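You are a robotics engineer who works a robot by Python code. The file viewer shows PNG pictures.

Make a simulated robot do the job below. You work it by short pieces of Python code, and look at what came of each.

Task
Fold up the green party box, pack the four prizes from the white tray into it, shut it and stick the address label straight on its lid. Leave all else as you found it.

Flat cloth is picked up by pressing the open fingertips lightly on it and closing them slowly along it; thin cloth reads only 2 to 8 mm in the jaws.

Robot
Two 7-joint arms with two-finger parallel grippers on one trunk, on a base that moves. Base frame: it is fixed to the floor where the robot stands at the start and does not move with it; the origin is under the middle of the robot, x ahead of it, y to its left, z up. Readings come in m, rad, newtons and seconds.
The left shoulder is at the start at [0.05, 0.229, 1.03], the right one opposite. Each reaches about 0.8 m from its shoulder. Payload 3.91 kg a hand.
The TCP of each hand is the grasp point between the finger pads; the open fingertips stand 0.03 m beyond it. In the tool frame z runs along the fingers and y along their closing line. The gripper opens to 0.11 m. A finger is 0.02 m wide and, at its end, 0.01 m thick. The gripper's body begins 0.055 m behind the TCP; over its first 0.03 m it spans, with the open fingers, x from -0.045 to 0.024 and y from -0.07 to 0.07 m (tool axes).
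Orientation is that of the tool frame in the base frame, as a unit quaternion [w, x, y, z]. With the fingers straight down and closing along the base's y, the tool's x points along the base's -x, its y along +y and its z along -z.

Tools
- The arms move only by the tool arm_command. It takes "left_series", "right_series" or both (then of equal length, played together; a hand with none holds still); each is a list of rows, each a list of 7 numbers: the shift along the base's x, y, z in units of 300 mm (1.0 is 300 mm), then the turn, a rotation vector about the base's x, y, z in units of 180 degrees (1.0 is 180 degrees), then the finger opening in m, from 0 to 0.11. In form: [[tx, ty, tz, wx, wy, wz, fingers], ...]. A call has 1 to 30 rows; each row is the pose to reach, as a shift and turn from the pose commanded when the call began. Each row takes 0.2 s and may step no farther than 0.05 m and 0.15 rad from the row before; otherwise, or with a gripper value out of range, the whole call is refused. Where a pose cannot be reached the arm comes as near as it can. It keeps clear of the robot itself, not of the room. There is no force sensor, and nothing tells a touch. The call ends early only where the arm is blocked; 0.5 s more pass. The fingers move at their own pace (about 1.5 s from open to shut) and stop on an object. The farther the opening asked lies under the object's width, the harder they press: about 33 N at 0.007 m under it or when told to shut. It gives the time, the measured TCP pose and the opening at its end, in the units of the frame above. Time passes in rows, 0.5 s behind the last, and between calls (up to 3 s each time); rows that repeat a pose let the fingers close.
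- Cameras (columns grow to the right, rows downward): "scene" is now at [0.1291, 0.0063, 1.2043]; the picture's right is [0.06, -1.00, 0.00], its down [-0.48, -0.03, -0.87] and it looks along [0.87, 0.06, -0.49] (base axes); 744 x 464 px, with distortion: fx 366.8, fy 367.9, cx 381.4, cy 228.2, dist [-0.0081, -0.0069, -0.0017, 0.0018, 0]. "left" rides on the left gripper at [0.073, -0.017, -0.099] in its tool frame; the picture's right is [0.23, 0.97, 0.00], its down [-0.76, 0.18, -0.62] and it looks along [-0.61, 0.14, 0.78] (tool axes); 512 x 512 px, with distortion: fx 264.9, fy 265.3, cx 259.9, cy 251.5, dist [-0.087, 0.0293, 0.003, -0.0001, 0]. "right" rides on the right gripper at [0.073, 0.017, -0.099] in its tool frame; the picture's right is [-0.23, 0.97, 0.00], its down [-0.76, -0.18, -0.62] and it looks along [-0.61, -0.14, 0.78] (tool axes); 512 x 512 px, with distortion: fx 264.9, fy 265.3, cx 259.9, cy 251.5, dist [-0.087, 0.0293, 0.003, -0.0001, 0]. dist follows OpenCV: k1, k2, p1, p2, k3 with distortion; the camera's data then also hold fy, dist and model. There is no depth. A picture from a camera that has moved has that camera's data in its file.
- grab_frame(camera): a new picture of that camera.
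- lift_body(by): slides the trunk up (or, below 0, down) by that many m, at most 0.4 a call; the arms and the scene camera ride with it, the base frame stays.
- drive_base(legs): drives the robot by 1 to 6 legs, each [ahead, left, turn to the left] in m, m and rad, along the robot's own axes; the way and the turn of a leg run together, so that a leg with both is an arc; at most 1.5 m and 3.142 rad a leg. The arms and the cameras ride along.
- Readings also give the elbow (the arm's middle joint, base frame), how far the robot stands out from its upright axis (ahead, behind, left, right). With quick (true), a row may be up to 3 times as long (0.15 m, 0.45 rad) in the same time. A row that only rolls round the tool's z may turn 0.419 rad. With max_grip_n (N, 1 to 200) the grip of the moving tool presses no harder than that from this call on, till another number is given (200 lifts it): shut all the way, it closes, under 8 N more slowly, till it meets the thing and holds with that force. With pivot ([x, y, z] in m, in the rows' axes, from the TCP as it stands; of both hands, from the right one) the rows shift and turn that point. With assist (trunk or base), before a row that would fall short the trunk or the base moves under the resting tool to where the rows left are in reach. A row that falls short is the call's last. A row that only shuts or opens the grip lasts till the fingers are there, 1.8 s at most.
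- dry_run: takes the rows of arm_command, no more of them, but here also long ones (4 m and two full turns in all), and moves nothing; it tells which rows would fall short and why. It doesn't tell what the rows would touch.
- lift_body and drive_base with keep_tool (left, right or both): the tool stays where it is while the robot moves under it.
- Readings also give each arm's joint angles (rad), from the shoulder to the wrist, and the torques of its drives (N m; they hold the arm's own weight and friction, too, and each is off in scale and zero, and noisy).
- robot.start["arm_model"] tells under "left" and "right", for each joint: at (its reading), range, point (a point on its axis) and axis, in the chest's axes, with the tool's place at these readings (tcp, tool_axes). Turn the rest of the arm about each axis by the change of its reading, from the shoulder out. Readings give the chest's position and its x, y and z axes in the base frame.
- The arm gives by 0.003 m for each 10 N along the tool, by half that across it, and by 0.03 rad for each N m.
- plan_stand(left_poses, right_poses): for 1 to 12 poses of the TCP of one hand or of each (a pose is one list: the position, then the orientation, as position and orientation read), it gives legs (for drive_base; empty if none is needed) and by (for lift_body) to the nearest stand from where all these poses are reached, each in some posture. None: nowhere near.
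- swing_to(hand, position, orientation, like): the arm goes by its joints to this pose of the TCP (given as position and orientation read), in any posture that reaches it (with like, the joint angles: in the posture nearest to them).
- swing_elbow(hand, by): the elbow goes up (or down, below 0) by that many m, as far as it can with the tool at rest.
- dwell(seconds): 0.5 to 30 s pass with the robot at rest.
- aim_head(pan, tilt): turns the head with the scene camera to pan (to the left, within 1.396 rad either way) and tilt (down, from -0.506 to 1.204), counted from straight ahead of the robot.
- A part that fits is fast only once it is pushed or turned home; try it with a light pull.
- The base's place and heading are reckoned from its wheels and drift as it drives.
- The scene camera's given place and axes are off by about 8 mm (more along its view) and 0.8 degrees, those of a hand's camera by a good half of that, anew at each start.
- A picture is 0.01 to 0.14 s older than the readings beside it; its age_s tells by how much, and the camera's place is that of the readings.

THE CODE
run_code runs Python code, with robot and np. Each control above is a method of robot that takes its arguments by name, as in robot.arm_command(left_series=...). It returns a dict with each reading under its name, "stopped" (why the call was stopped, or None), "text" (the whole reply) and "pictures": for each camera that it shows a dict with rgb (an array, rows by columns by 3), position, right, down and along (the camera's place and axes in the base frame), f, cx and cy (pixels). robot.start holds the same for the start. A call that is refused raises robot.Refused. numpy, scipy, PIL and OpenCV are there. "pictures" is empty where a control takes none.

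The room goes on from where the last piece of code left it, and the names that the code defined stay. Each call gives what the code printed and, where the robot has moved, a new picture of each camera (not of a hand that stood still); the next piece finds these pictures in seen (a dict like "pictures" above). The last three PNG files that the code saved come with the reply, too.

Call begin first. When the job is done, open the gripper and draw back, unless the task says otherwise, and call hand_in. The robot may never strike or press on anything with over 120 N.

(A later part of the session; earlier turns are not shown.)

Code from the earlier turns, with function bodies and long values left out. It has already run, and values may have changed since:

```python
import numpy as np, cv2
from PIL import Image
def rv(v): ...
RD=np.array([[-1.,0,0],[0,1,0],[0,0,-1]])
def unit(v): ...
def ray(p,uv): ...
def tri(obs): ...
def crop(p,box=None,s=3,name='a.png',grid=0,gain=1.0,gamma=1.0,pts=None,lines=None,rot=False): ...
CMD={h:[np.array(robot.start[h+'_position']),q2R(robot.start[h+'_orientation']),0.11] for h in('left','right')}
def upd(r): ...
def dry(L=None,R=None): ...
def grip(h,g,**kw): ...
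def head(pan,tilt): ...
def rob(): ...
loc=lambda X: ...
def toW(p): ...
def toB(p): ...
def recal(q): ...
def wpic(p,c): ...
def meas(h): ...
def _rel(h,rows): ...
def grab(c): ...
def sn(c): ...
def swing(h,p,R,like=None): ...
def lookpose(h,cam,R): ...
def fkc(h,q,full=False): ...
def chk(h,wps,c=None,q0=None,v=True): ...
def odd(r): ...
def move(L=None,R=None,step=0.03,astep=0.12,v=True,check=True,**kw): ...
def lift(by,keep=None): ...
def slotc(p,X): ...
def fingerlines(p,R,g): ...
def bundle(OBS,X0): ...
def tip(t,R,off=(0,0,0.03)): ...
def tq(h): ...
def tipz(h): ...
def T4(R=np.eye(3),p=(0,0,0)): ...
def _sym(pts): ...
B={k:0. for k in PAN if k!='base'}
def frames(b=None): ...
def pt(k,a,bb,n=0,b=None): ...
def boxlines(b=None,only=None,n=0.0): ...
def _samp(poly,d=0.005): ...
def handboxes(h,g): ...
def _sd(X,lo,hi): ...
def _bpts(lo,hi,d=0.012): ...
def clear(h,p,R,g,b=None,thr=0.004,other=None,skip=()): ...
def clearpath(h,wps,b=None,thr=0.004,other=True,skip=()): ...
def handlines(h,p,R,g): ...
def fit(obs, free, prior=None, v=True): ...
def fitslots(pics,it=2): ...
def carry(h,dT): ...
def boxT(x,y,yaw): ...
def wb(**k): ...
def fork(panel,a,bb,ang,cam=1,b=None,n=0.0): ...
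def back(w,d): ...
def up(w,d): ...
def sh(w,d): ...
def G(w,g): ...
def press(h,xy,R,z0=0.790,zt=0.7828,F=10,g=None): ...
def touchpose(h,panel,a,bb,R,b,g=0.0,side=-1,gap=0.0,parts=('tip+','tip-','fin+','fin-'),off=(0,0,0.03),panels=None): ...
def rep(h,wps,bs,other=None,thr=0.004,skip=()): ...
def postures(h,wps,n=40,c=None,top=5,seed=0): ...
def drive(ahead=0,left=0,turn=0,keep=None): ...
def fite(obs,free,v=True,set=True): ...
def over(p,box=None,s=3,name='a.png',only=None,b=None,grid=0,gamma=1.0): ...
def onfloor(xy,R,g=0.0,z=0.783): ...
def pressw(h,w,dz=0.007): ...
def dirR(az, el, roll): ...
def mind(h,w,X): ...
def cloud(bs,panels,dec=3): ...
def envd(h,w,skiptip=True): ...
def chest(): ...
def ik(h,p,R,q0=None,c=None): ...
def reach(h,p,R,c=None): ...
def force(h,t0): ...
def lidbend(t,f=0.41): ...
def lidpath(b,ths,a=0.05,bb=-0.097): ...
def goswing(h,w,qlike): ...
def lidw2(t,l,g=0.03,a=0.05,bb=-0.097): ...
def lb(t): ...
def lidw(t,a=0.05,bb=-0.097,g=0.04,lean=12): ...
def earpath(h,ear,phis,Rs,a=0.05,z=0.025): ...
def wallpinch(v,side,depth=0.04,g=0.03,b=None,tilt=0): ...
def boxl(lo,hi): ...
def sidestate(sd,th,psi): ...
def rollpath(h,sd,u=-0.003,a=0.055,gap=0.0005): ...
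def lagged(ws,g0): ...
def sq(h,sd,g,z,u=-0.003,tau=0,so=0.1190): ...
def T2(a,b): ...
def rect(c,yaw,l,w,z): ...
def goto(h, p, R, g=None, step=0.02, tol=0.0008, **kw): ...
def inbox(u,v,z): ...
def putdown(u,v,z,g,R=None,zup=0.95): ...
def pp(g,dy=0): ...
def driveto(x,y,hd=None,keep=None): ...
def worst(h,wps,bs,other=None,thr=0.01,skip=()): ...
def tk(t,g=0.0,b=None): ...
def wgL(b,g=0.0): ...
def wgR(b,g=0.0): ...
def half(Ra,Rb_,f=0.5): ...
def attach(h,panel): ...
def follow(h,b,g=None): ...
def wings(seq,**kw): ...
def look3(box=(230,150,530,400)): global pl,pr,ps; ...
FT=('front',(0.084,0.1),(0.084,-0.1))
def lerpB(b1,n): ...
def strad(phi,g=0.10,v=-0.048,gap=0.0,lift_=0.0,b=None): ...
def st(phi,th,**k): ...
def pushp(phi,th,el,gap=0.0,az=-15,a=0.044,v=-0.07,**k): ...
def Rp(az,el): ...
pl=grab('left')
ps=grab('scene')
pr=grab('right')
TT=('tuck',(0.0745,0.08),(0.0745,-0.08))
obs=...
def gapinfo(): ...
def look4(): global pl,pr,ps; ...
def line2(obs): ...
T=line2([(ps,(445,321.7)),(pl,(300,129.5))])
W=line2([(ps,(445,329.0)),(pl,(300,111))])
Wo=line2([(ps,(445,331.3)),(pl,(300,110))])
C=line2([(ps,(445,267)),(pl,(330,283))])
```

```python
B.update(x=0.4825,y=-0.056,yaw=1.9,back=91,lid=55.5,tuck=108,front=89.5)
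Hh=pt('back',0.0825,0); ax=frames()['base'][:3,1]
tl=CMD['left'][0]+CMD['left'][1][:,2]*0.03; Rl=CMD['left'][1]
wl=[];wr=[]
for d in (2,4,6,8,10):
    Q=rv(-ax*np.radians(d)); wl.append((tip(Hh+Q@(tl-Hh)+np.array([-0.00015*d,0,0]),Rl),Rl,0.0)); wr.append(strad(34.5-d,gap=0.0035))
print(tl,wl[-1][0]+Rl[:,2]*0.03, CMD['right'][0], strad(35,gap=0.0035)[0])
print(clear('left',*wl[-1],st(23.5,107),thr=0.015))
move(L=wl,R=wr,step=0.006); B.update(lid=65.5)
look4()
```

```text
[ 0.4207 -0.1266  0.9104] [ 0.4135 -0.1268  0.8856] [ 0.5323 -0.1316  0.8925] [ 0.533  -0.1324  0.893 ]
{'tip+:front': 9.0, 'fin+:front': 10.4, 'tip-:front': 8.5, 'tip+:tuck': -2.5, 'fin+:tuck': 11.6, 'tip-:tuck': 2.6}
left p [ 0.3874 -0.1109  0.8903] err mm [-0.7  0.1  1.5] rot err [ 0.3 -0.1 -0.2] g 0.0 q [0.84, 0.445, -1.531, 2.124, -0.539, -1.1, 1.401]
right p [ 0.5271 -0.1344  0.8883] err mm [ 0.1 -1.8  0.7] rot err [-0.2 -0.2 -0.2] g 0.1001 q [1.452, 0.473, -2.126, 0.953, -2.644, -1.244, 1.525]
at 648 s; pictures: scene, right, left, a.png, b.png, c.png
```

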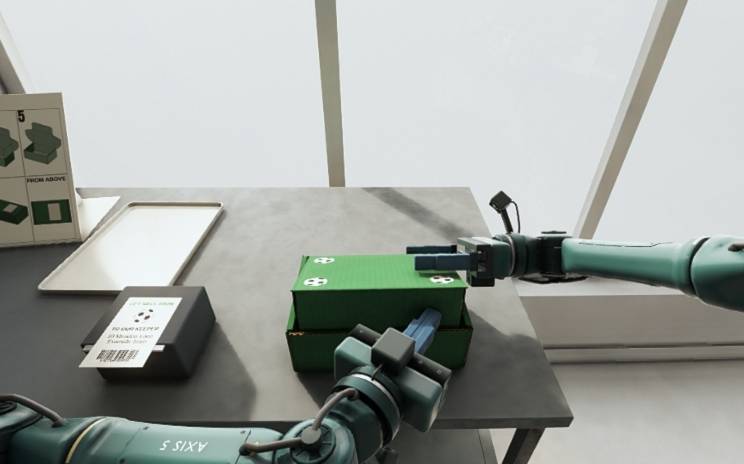

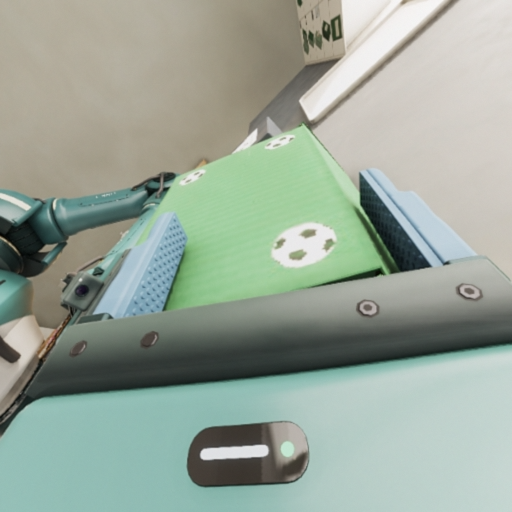

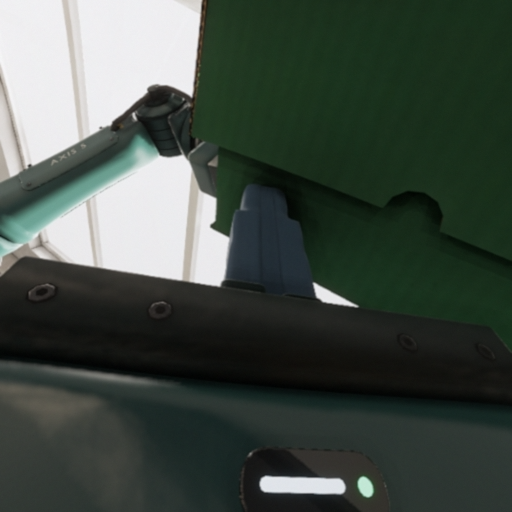

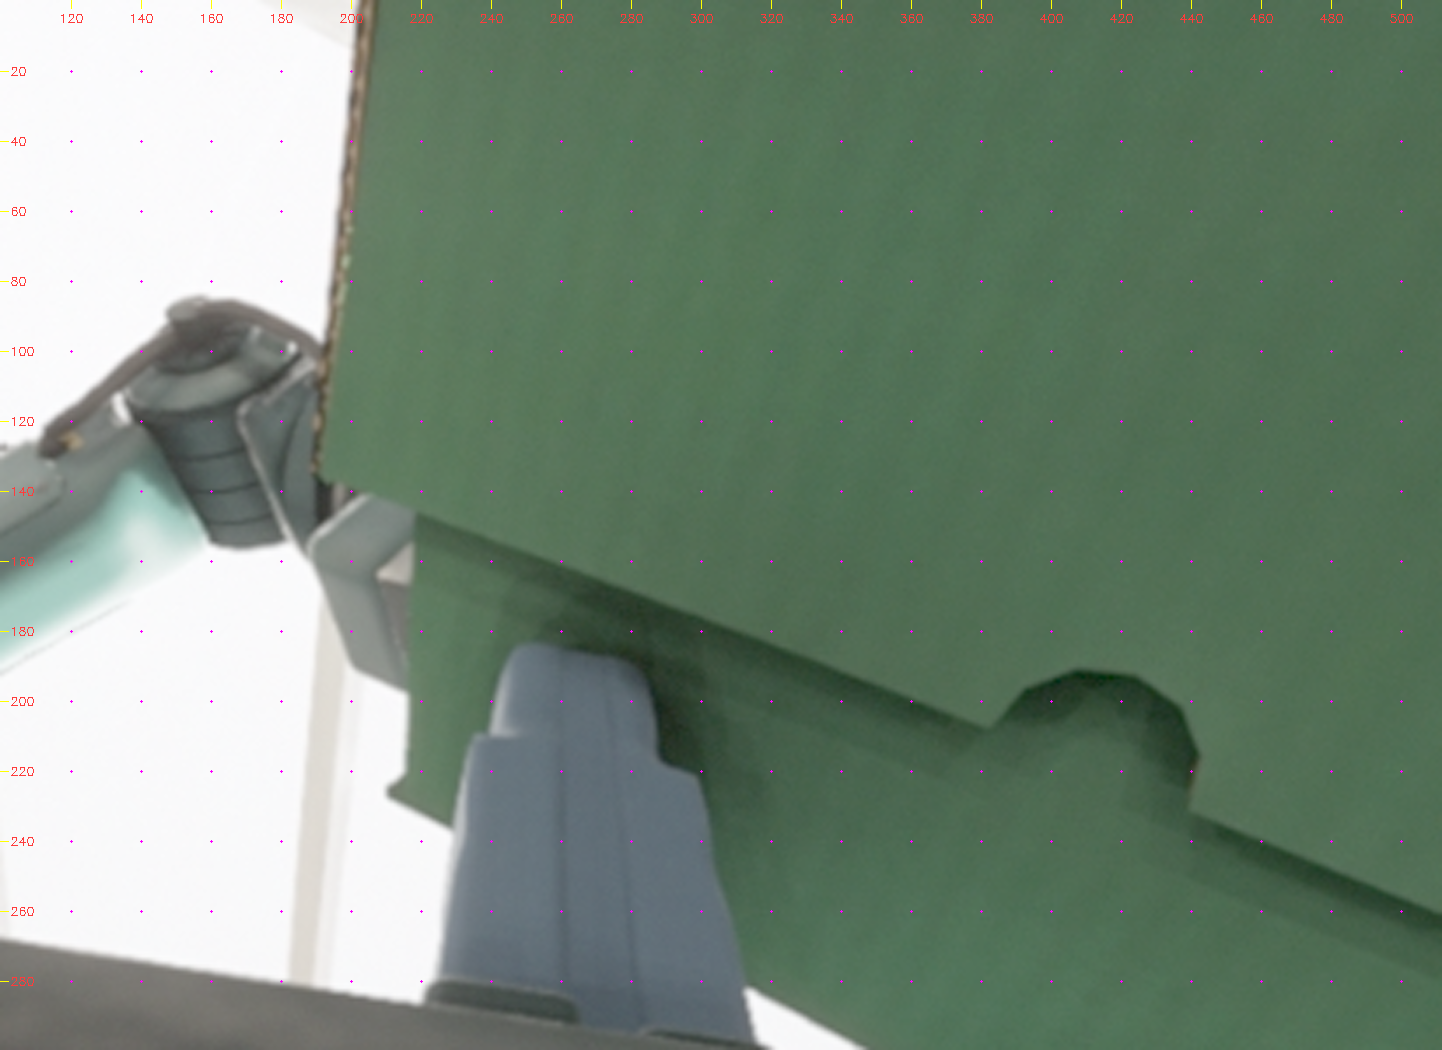

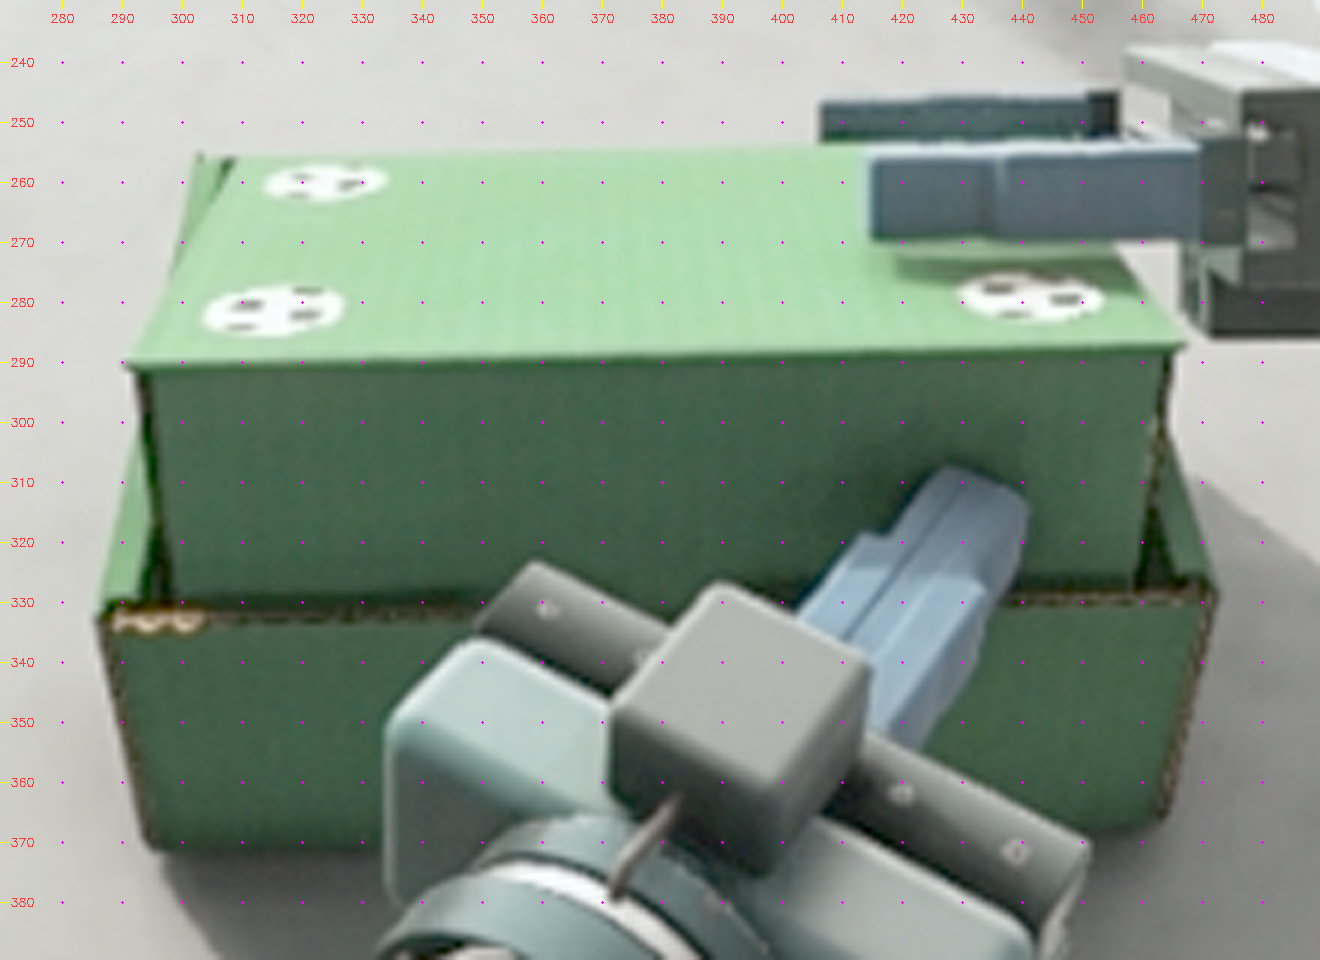

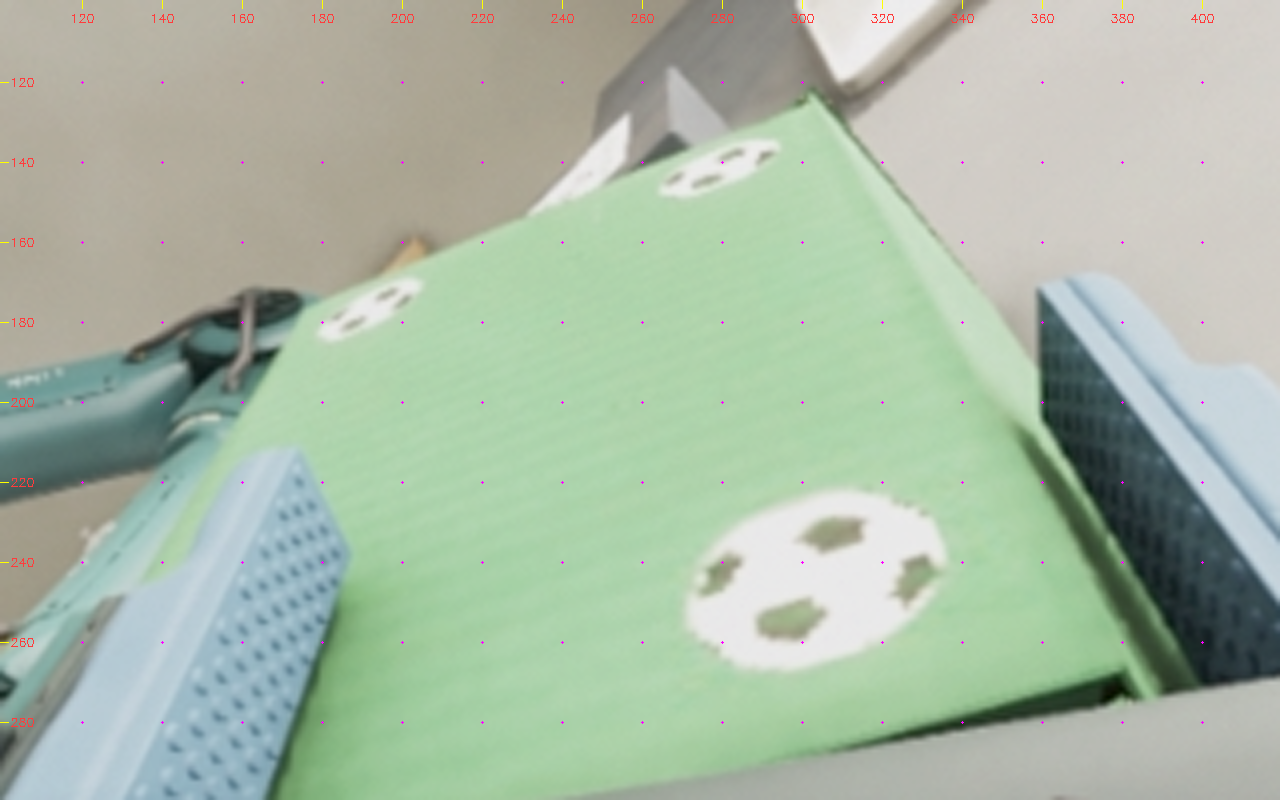

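```python
move(R=[strad(22,gap=0.004)],step=0.006,v=False)
move(L=[(CMD['left'][0]+[-0.012,0,0],None,None)],step=0.004,v=False)
move(L=[(CMD['left'][0]+[-0.03,0.0,0.02],None,None)],step=0.015)
t0r=tq('right')
move(R=[strad(p,gap=0.005) for p in (19,16,13,10,7,5)],step=0.006); print(force('right',t0r).round(1))
look4()
```

```text
left p [ 0.3454 -0.1097  0.9106] err mm [-0.7  1.3  1.8] rot err [0.3 0.  0. ] g 0.0 q [0.81, 0.426, -1.55, 2.26, -0.546, -1.239, 1.323]
right p [ 0.519  -0.1331  0.8743] err mm [-0.6 -0.3 -0.5] rot err [-0.3  0.2 -0.2] g 0.1 q [1.421, 0.487, -2.108, 0.976, -2.665, -1.23, 1.183]
[ 1.  -0.7  1.4]
at 652 s; pictures: scene, right, left, a.png, b.png, c.png
```

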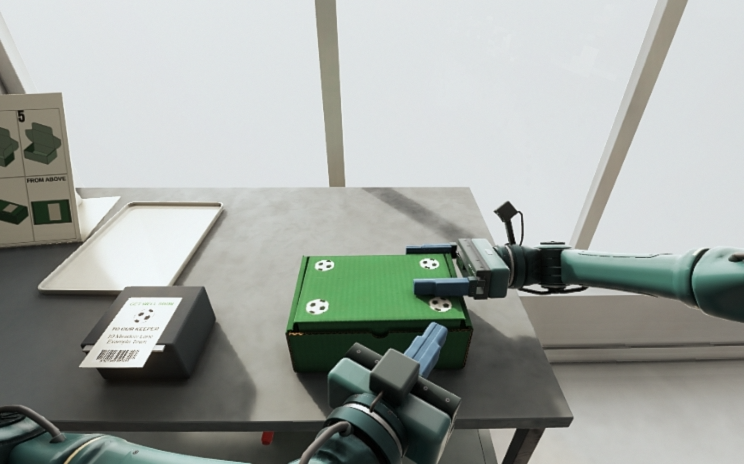

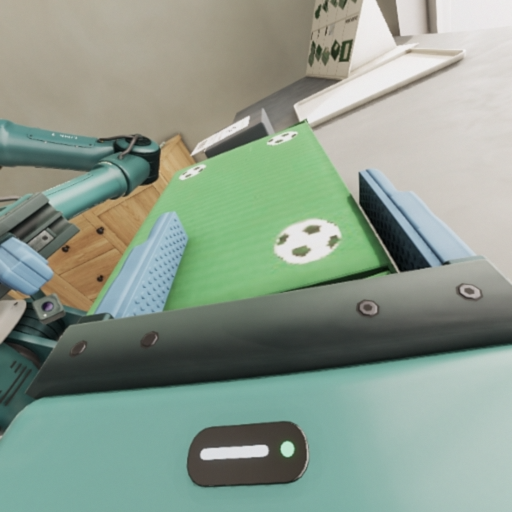

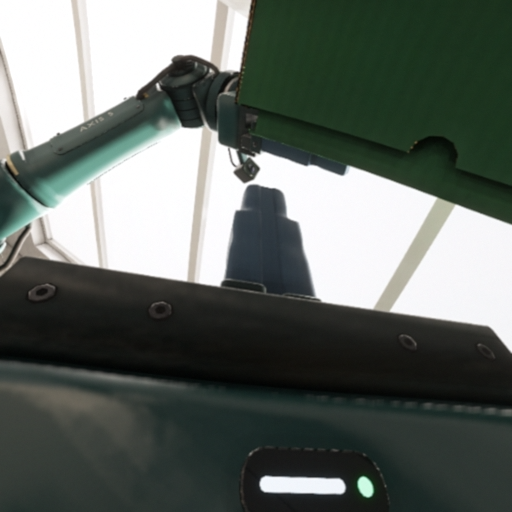

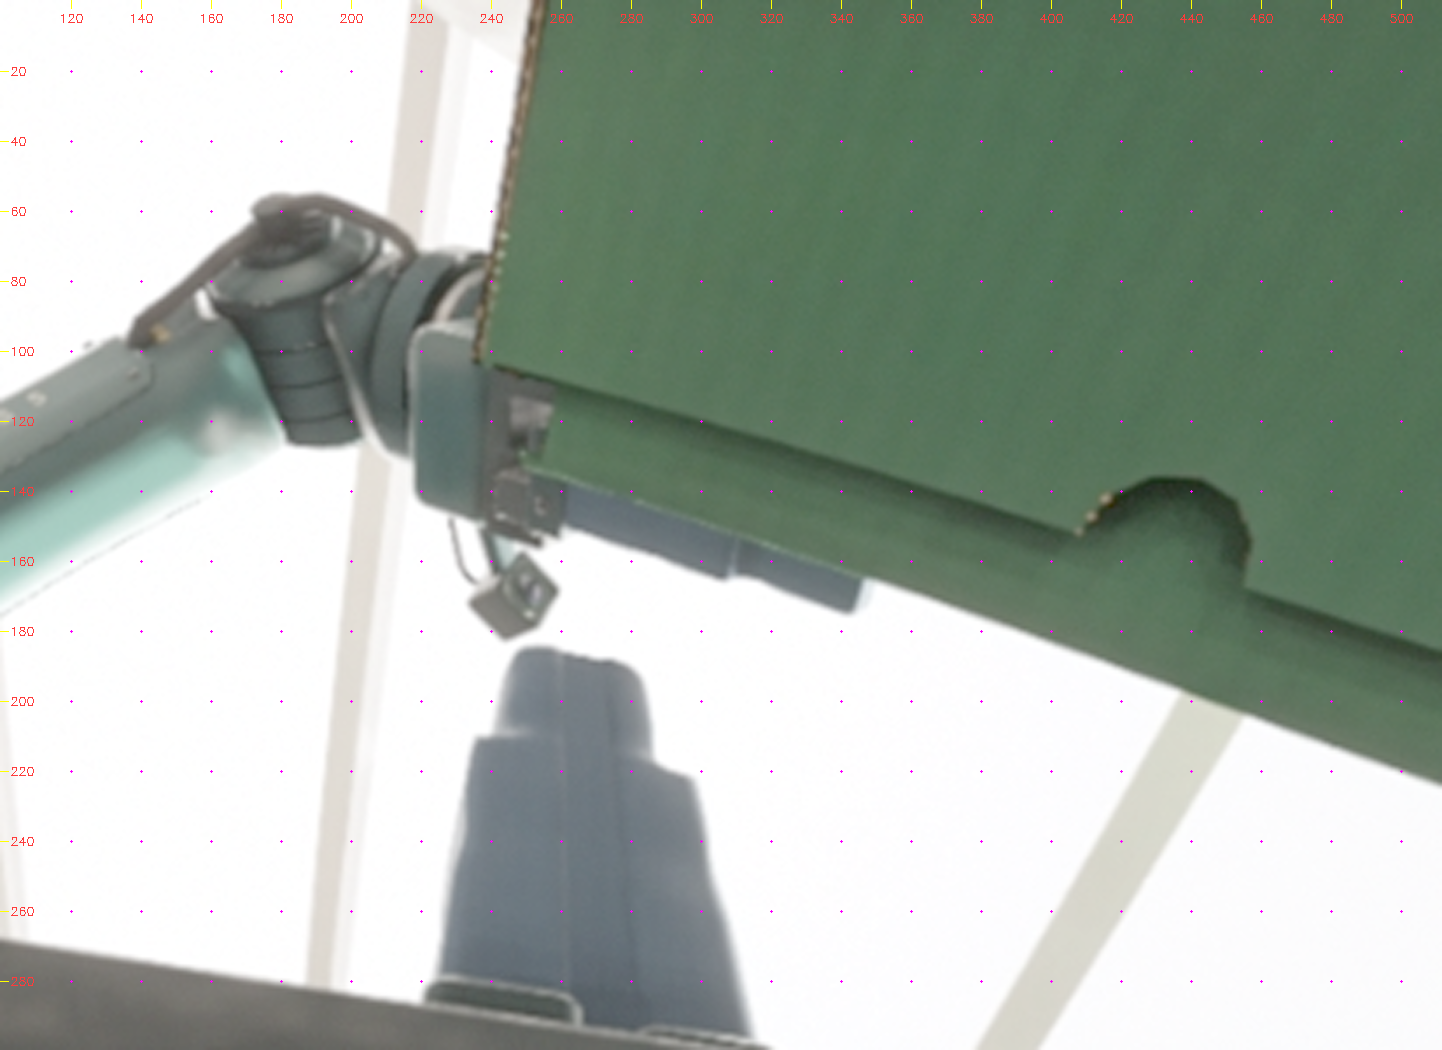

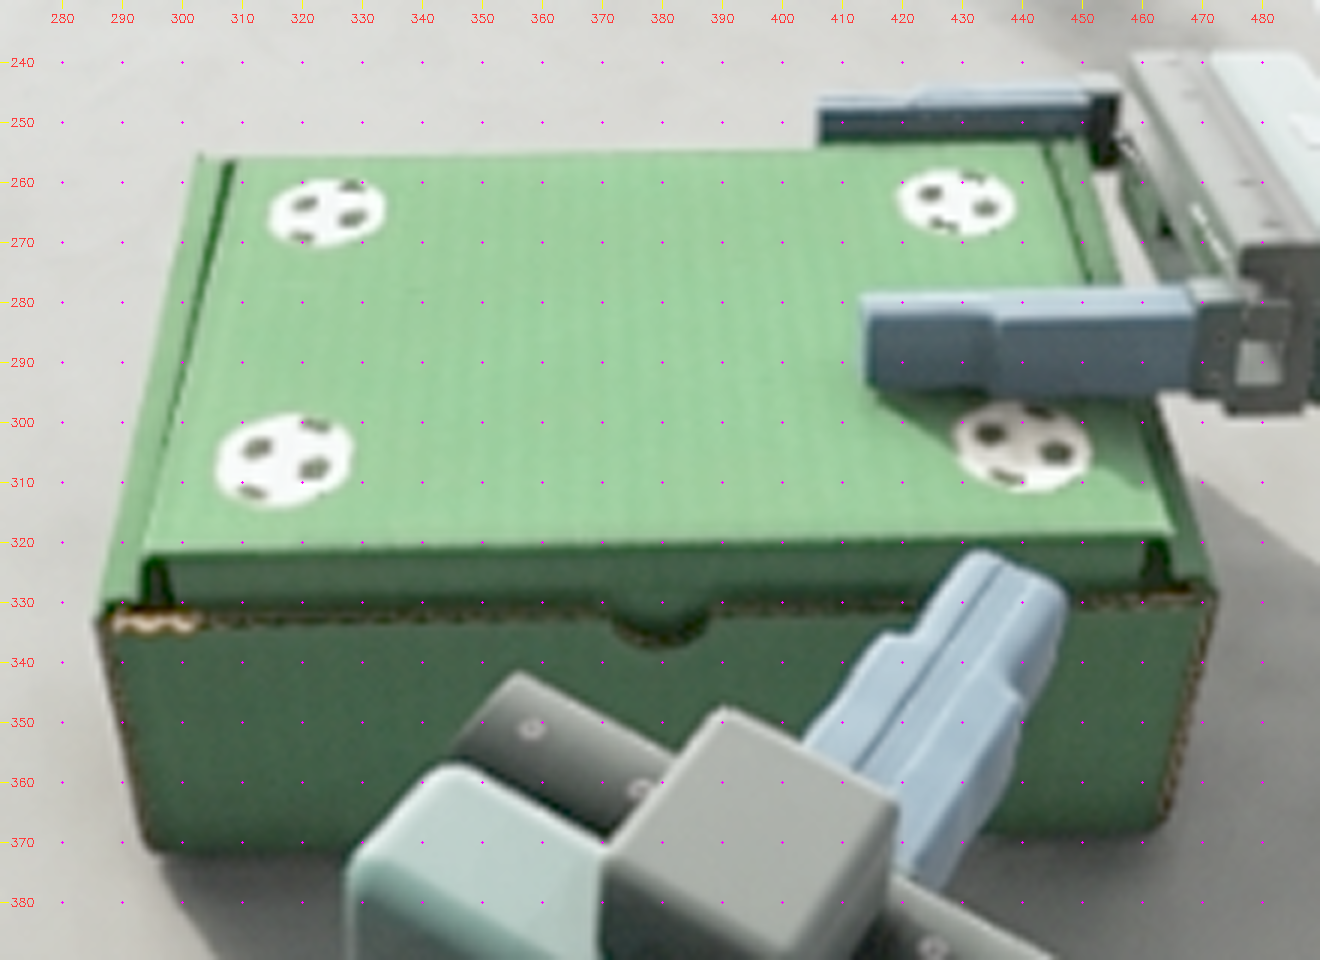

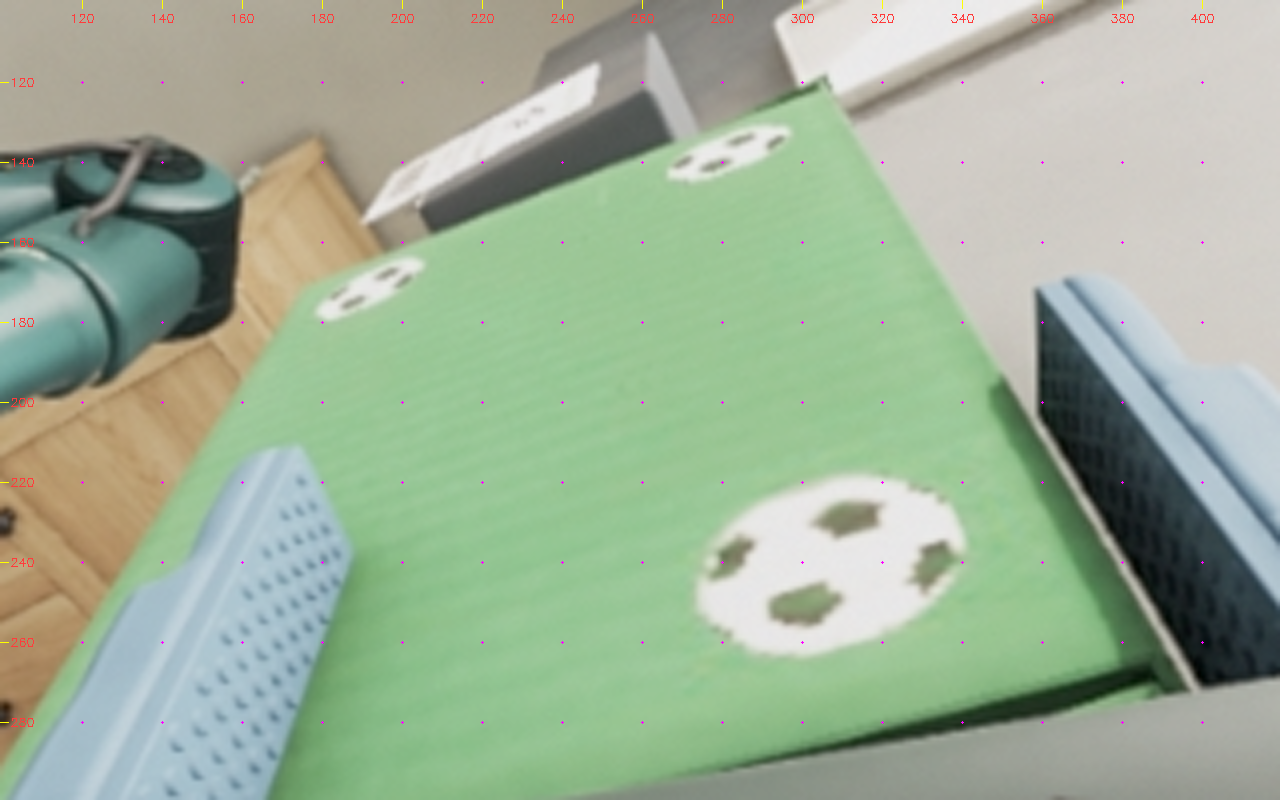

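```python
move(R=[strad(p,gap=0.006) for p in (3,1.5,0,-1)],step=0.004); print(force('right',t0r).round(1))
pA=grab('left')
move(R=[strad(2,gap=0.007),strad(5,gap=0.009,lift_=0.02)],step=0.006)
pB=grab('left'); upd(robot.dwell(seconds=5)); pC=grab('left')
Image.fromarray(np.vstack([crop(p,(220,80,512,220),4,None,gamma=0.5) for p in (pA,pB,pC)])).save('a.png')
```

```text
right p [ 0.5175 -0.1334  0.8722] err mm [-1.  -0.5  1.7] rot err [-0.3  0.4 -0.1] g 0.1 q [1.407, 0.485, -2.089, 0.969, -2.681, -1.227, 1.084]
[0.7 0.2 1.3]
right p [ 0.5259 -0.1319  0.8946] err mm [0.6 0.7 0.2] rot err [-0.2  0.2 -0.3] g 0.0995 q [1.461, 0.489, -2.107, 0.988, -2.662, -1.222, 1.215]
at 660 s; pictures: scene, right, a.png
```

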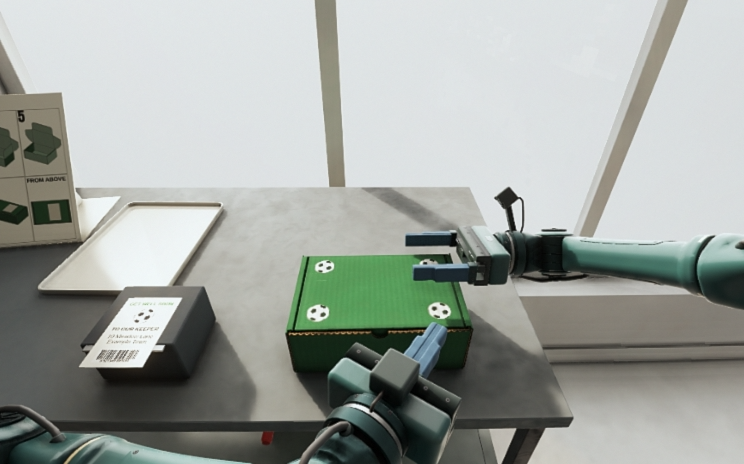

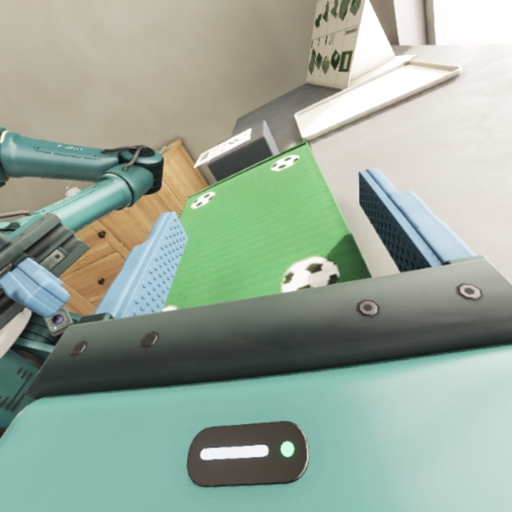

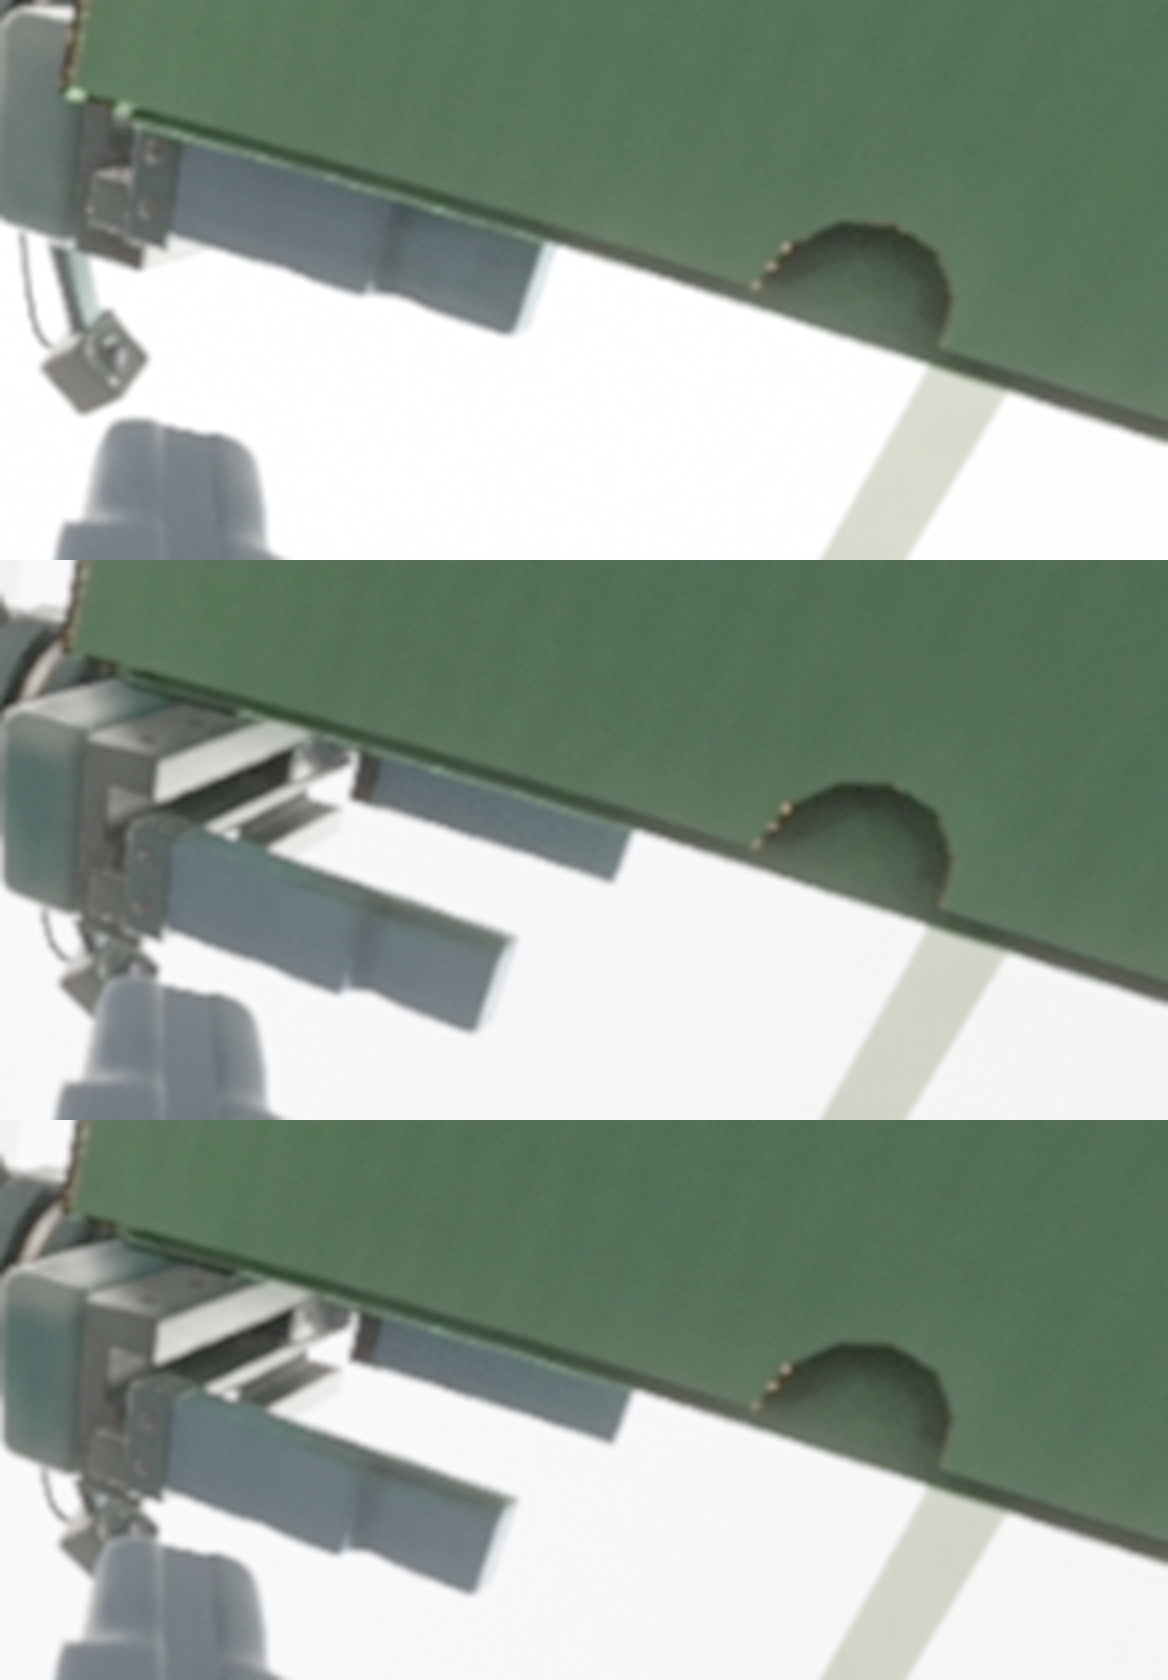

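```python
B.update(back=91,lid=88,tuck=90,wL=90,wR=90)
wl=[(np.array([0.36,-0.09,0.99]),Rp(-25,35),0.0),(np.array([0.40,0.05,1.0]),Rp(-10,75),0.06),(np.array([0.42,0.265,0.97]),RD,0.09)]
wr=[(CMD['right'][0]+[-0.01,-0.04,0.04],None,None),(CMD['right'][0]+[-0.05,-0.12,0.08],None,None),(CMD['right'][0]+[-0.08,-0.14,0.08],None,None)]
o=chk('left',wl); chk('right',wr); clearpath('left',wl,thr=0.02)
move(L=wl,R=wr)
pa=grab('left'); crop(pa,(140,0,400,260),5,'a.png',grid=20); head(0.45,0.75); ps=grab('scene')
```

```text
left worst err mm 0.0 max reach 0.420 q end [ 1.22  0.98 -0.86  1.76  1.45 -2.01  0.69]
right worst err mm 0.0 max reach 0.548 q end [ 1.75  0.98 -2.22  1.41 -2.81 -1.3   1.3 ]
left clear: {}
left p [0.4175 0.2664 0.9713] err mm [-2.5  1.4  1.3] rot err [-0.  -0.2  0. ] g 0.09 q [1.473, 1.072, -1.213, 1.772, 1.576, -1.845, 0.703]
right p [ 0.4467 -0.2739  0.9747] err mm [ 1.5 -1.2  0.3] rot err [-0.2  0.  -0.2] g 0.0995 q [1.752, 0.984, -2.227, 1.408, -2.805, -1.306, 1.297]
at 665 s; pictures: scene, right, left, a.png
```

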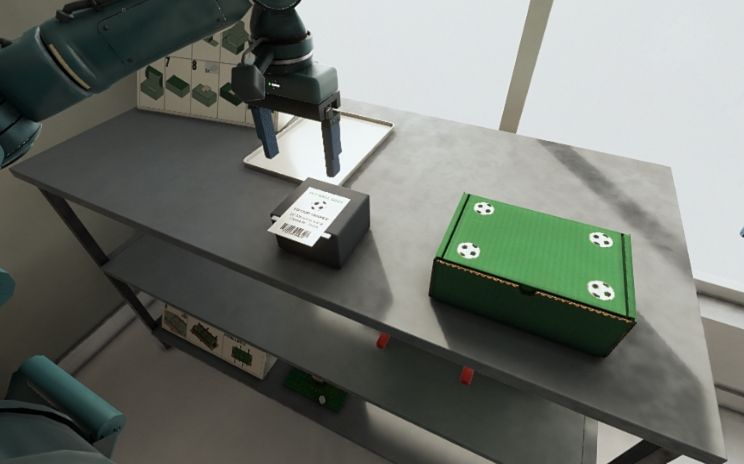

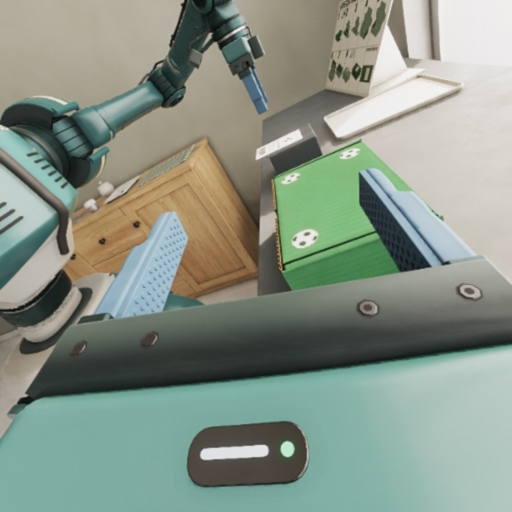

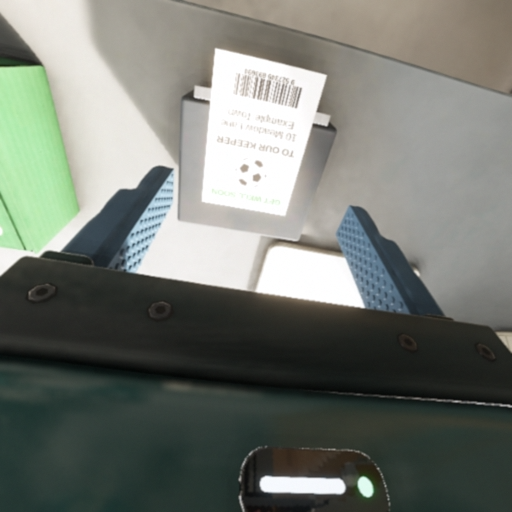

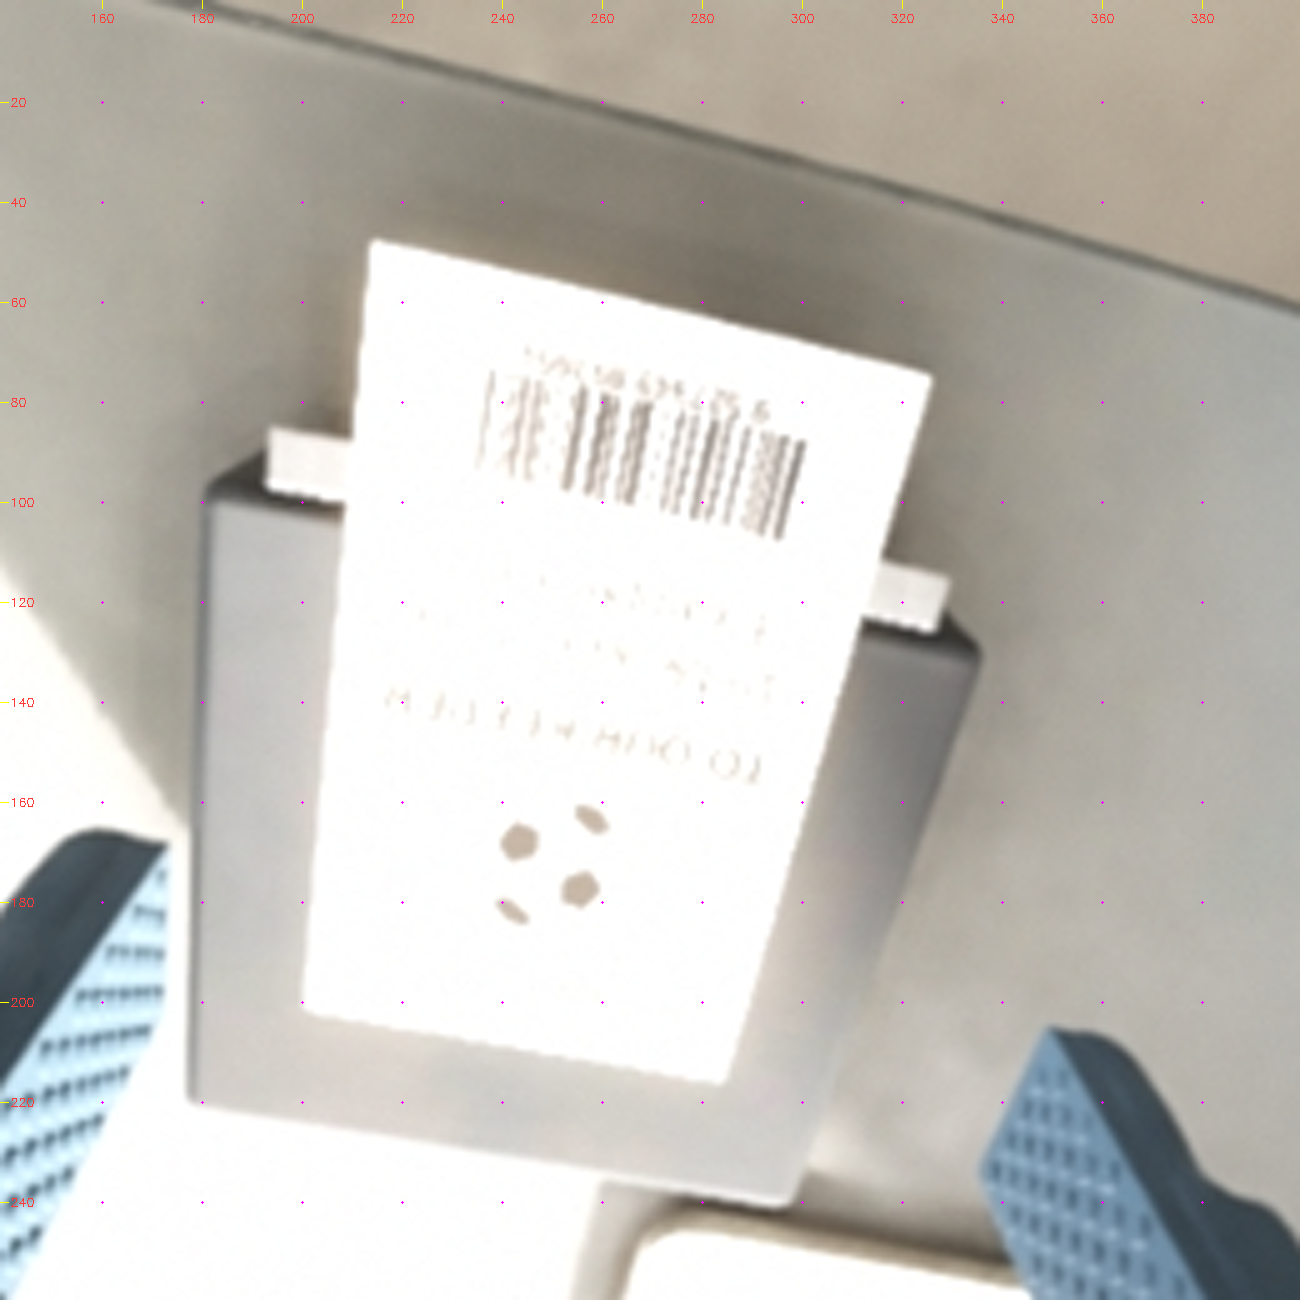

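```python
w=(np.array([0.37,0.20,0.93]),Rp(25,55),0.09); chk('left',[w]); clearpath('left',[w],thr=0.03)
move(L=[w]); pb=grab('left'); crop(pb,(120,0,440,260),4.5,'a.png',grid=20); ps=grab('scene'); crop(ps,(250,160,390,280),8,'b.png',grid=10)
```

```text
left worst err mm 0.0 max reach 0.393 q end [ 1.35  1.08 -1.34  2.41  0.92 -1.77  1.67]
left clear: {}
left p [0.3687 0.2013 0.9297] err mm [-1.3  1.3 -0.3] rot err [-0.1 -0.2  0.1] g 0.09 q [1.377, 1.087, -1.351, 2.416, 0.935, -1.763, 1.679]
at 667 s; pictures: scene, left, a.png, b.png
```

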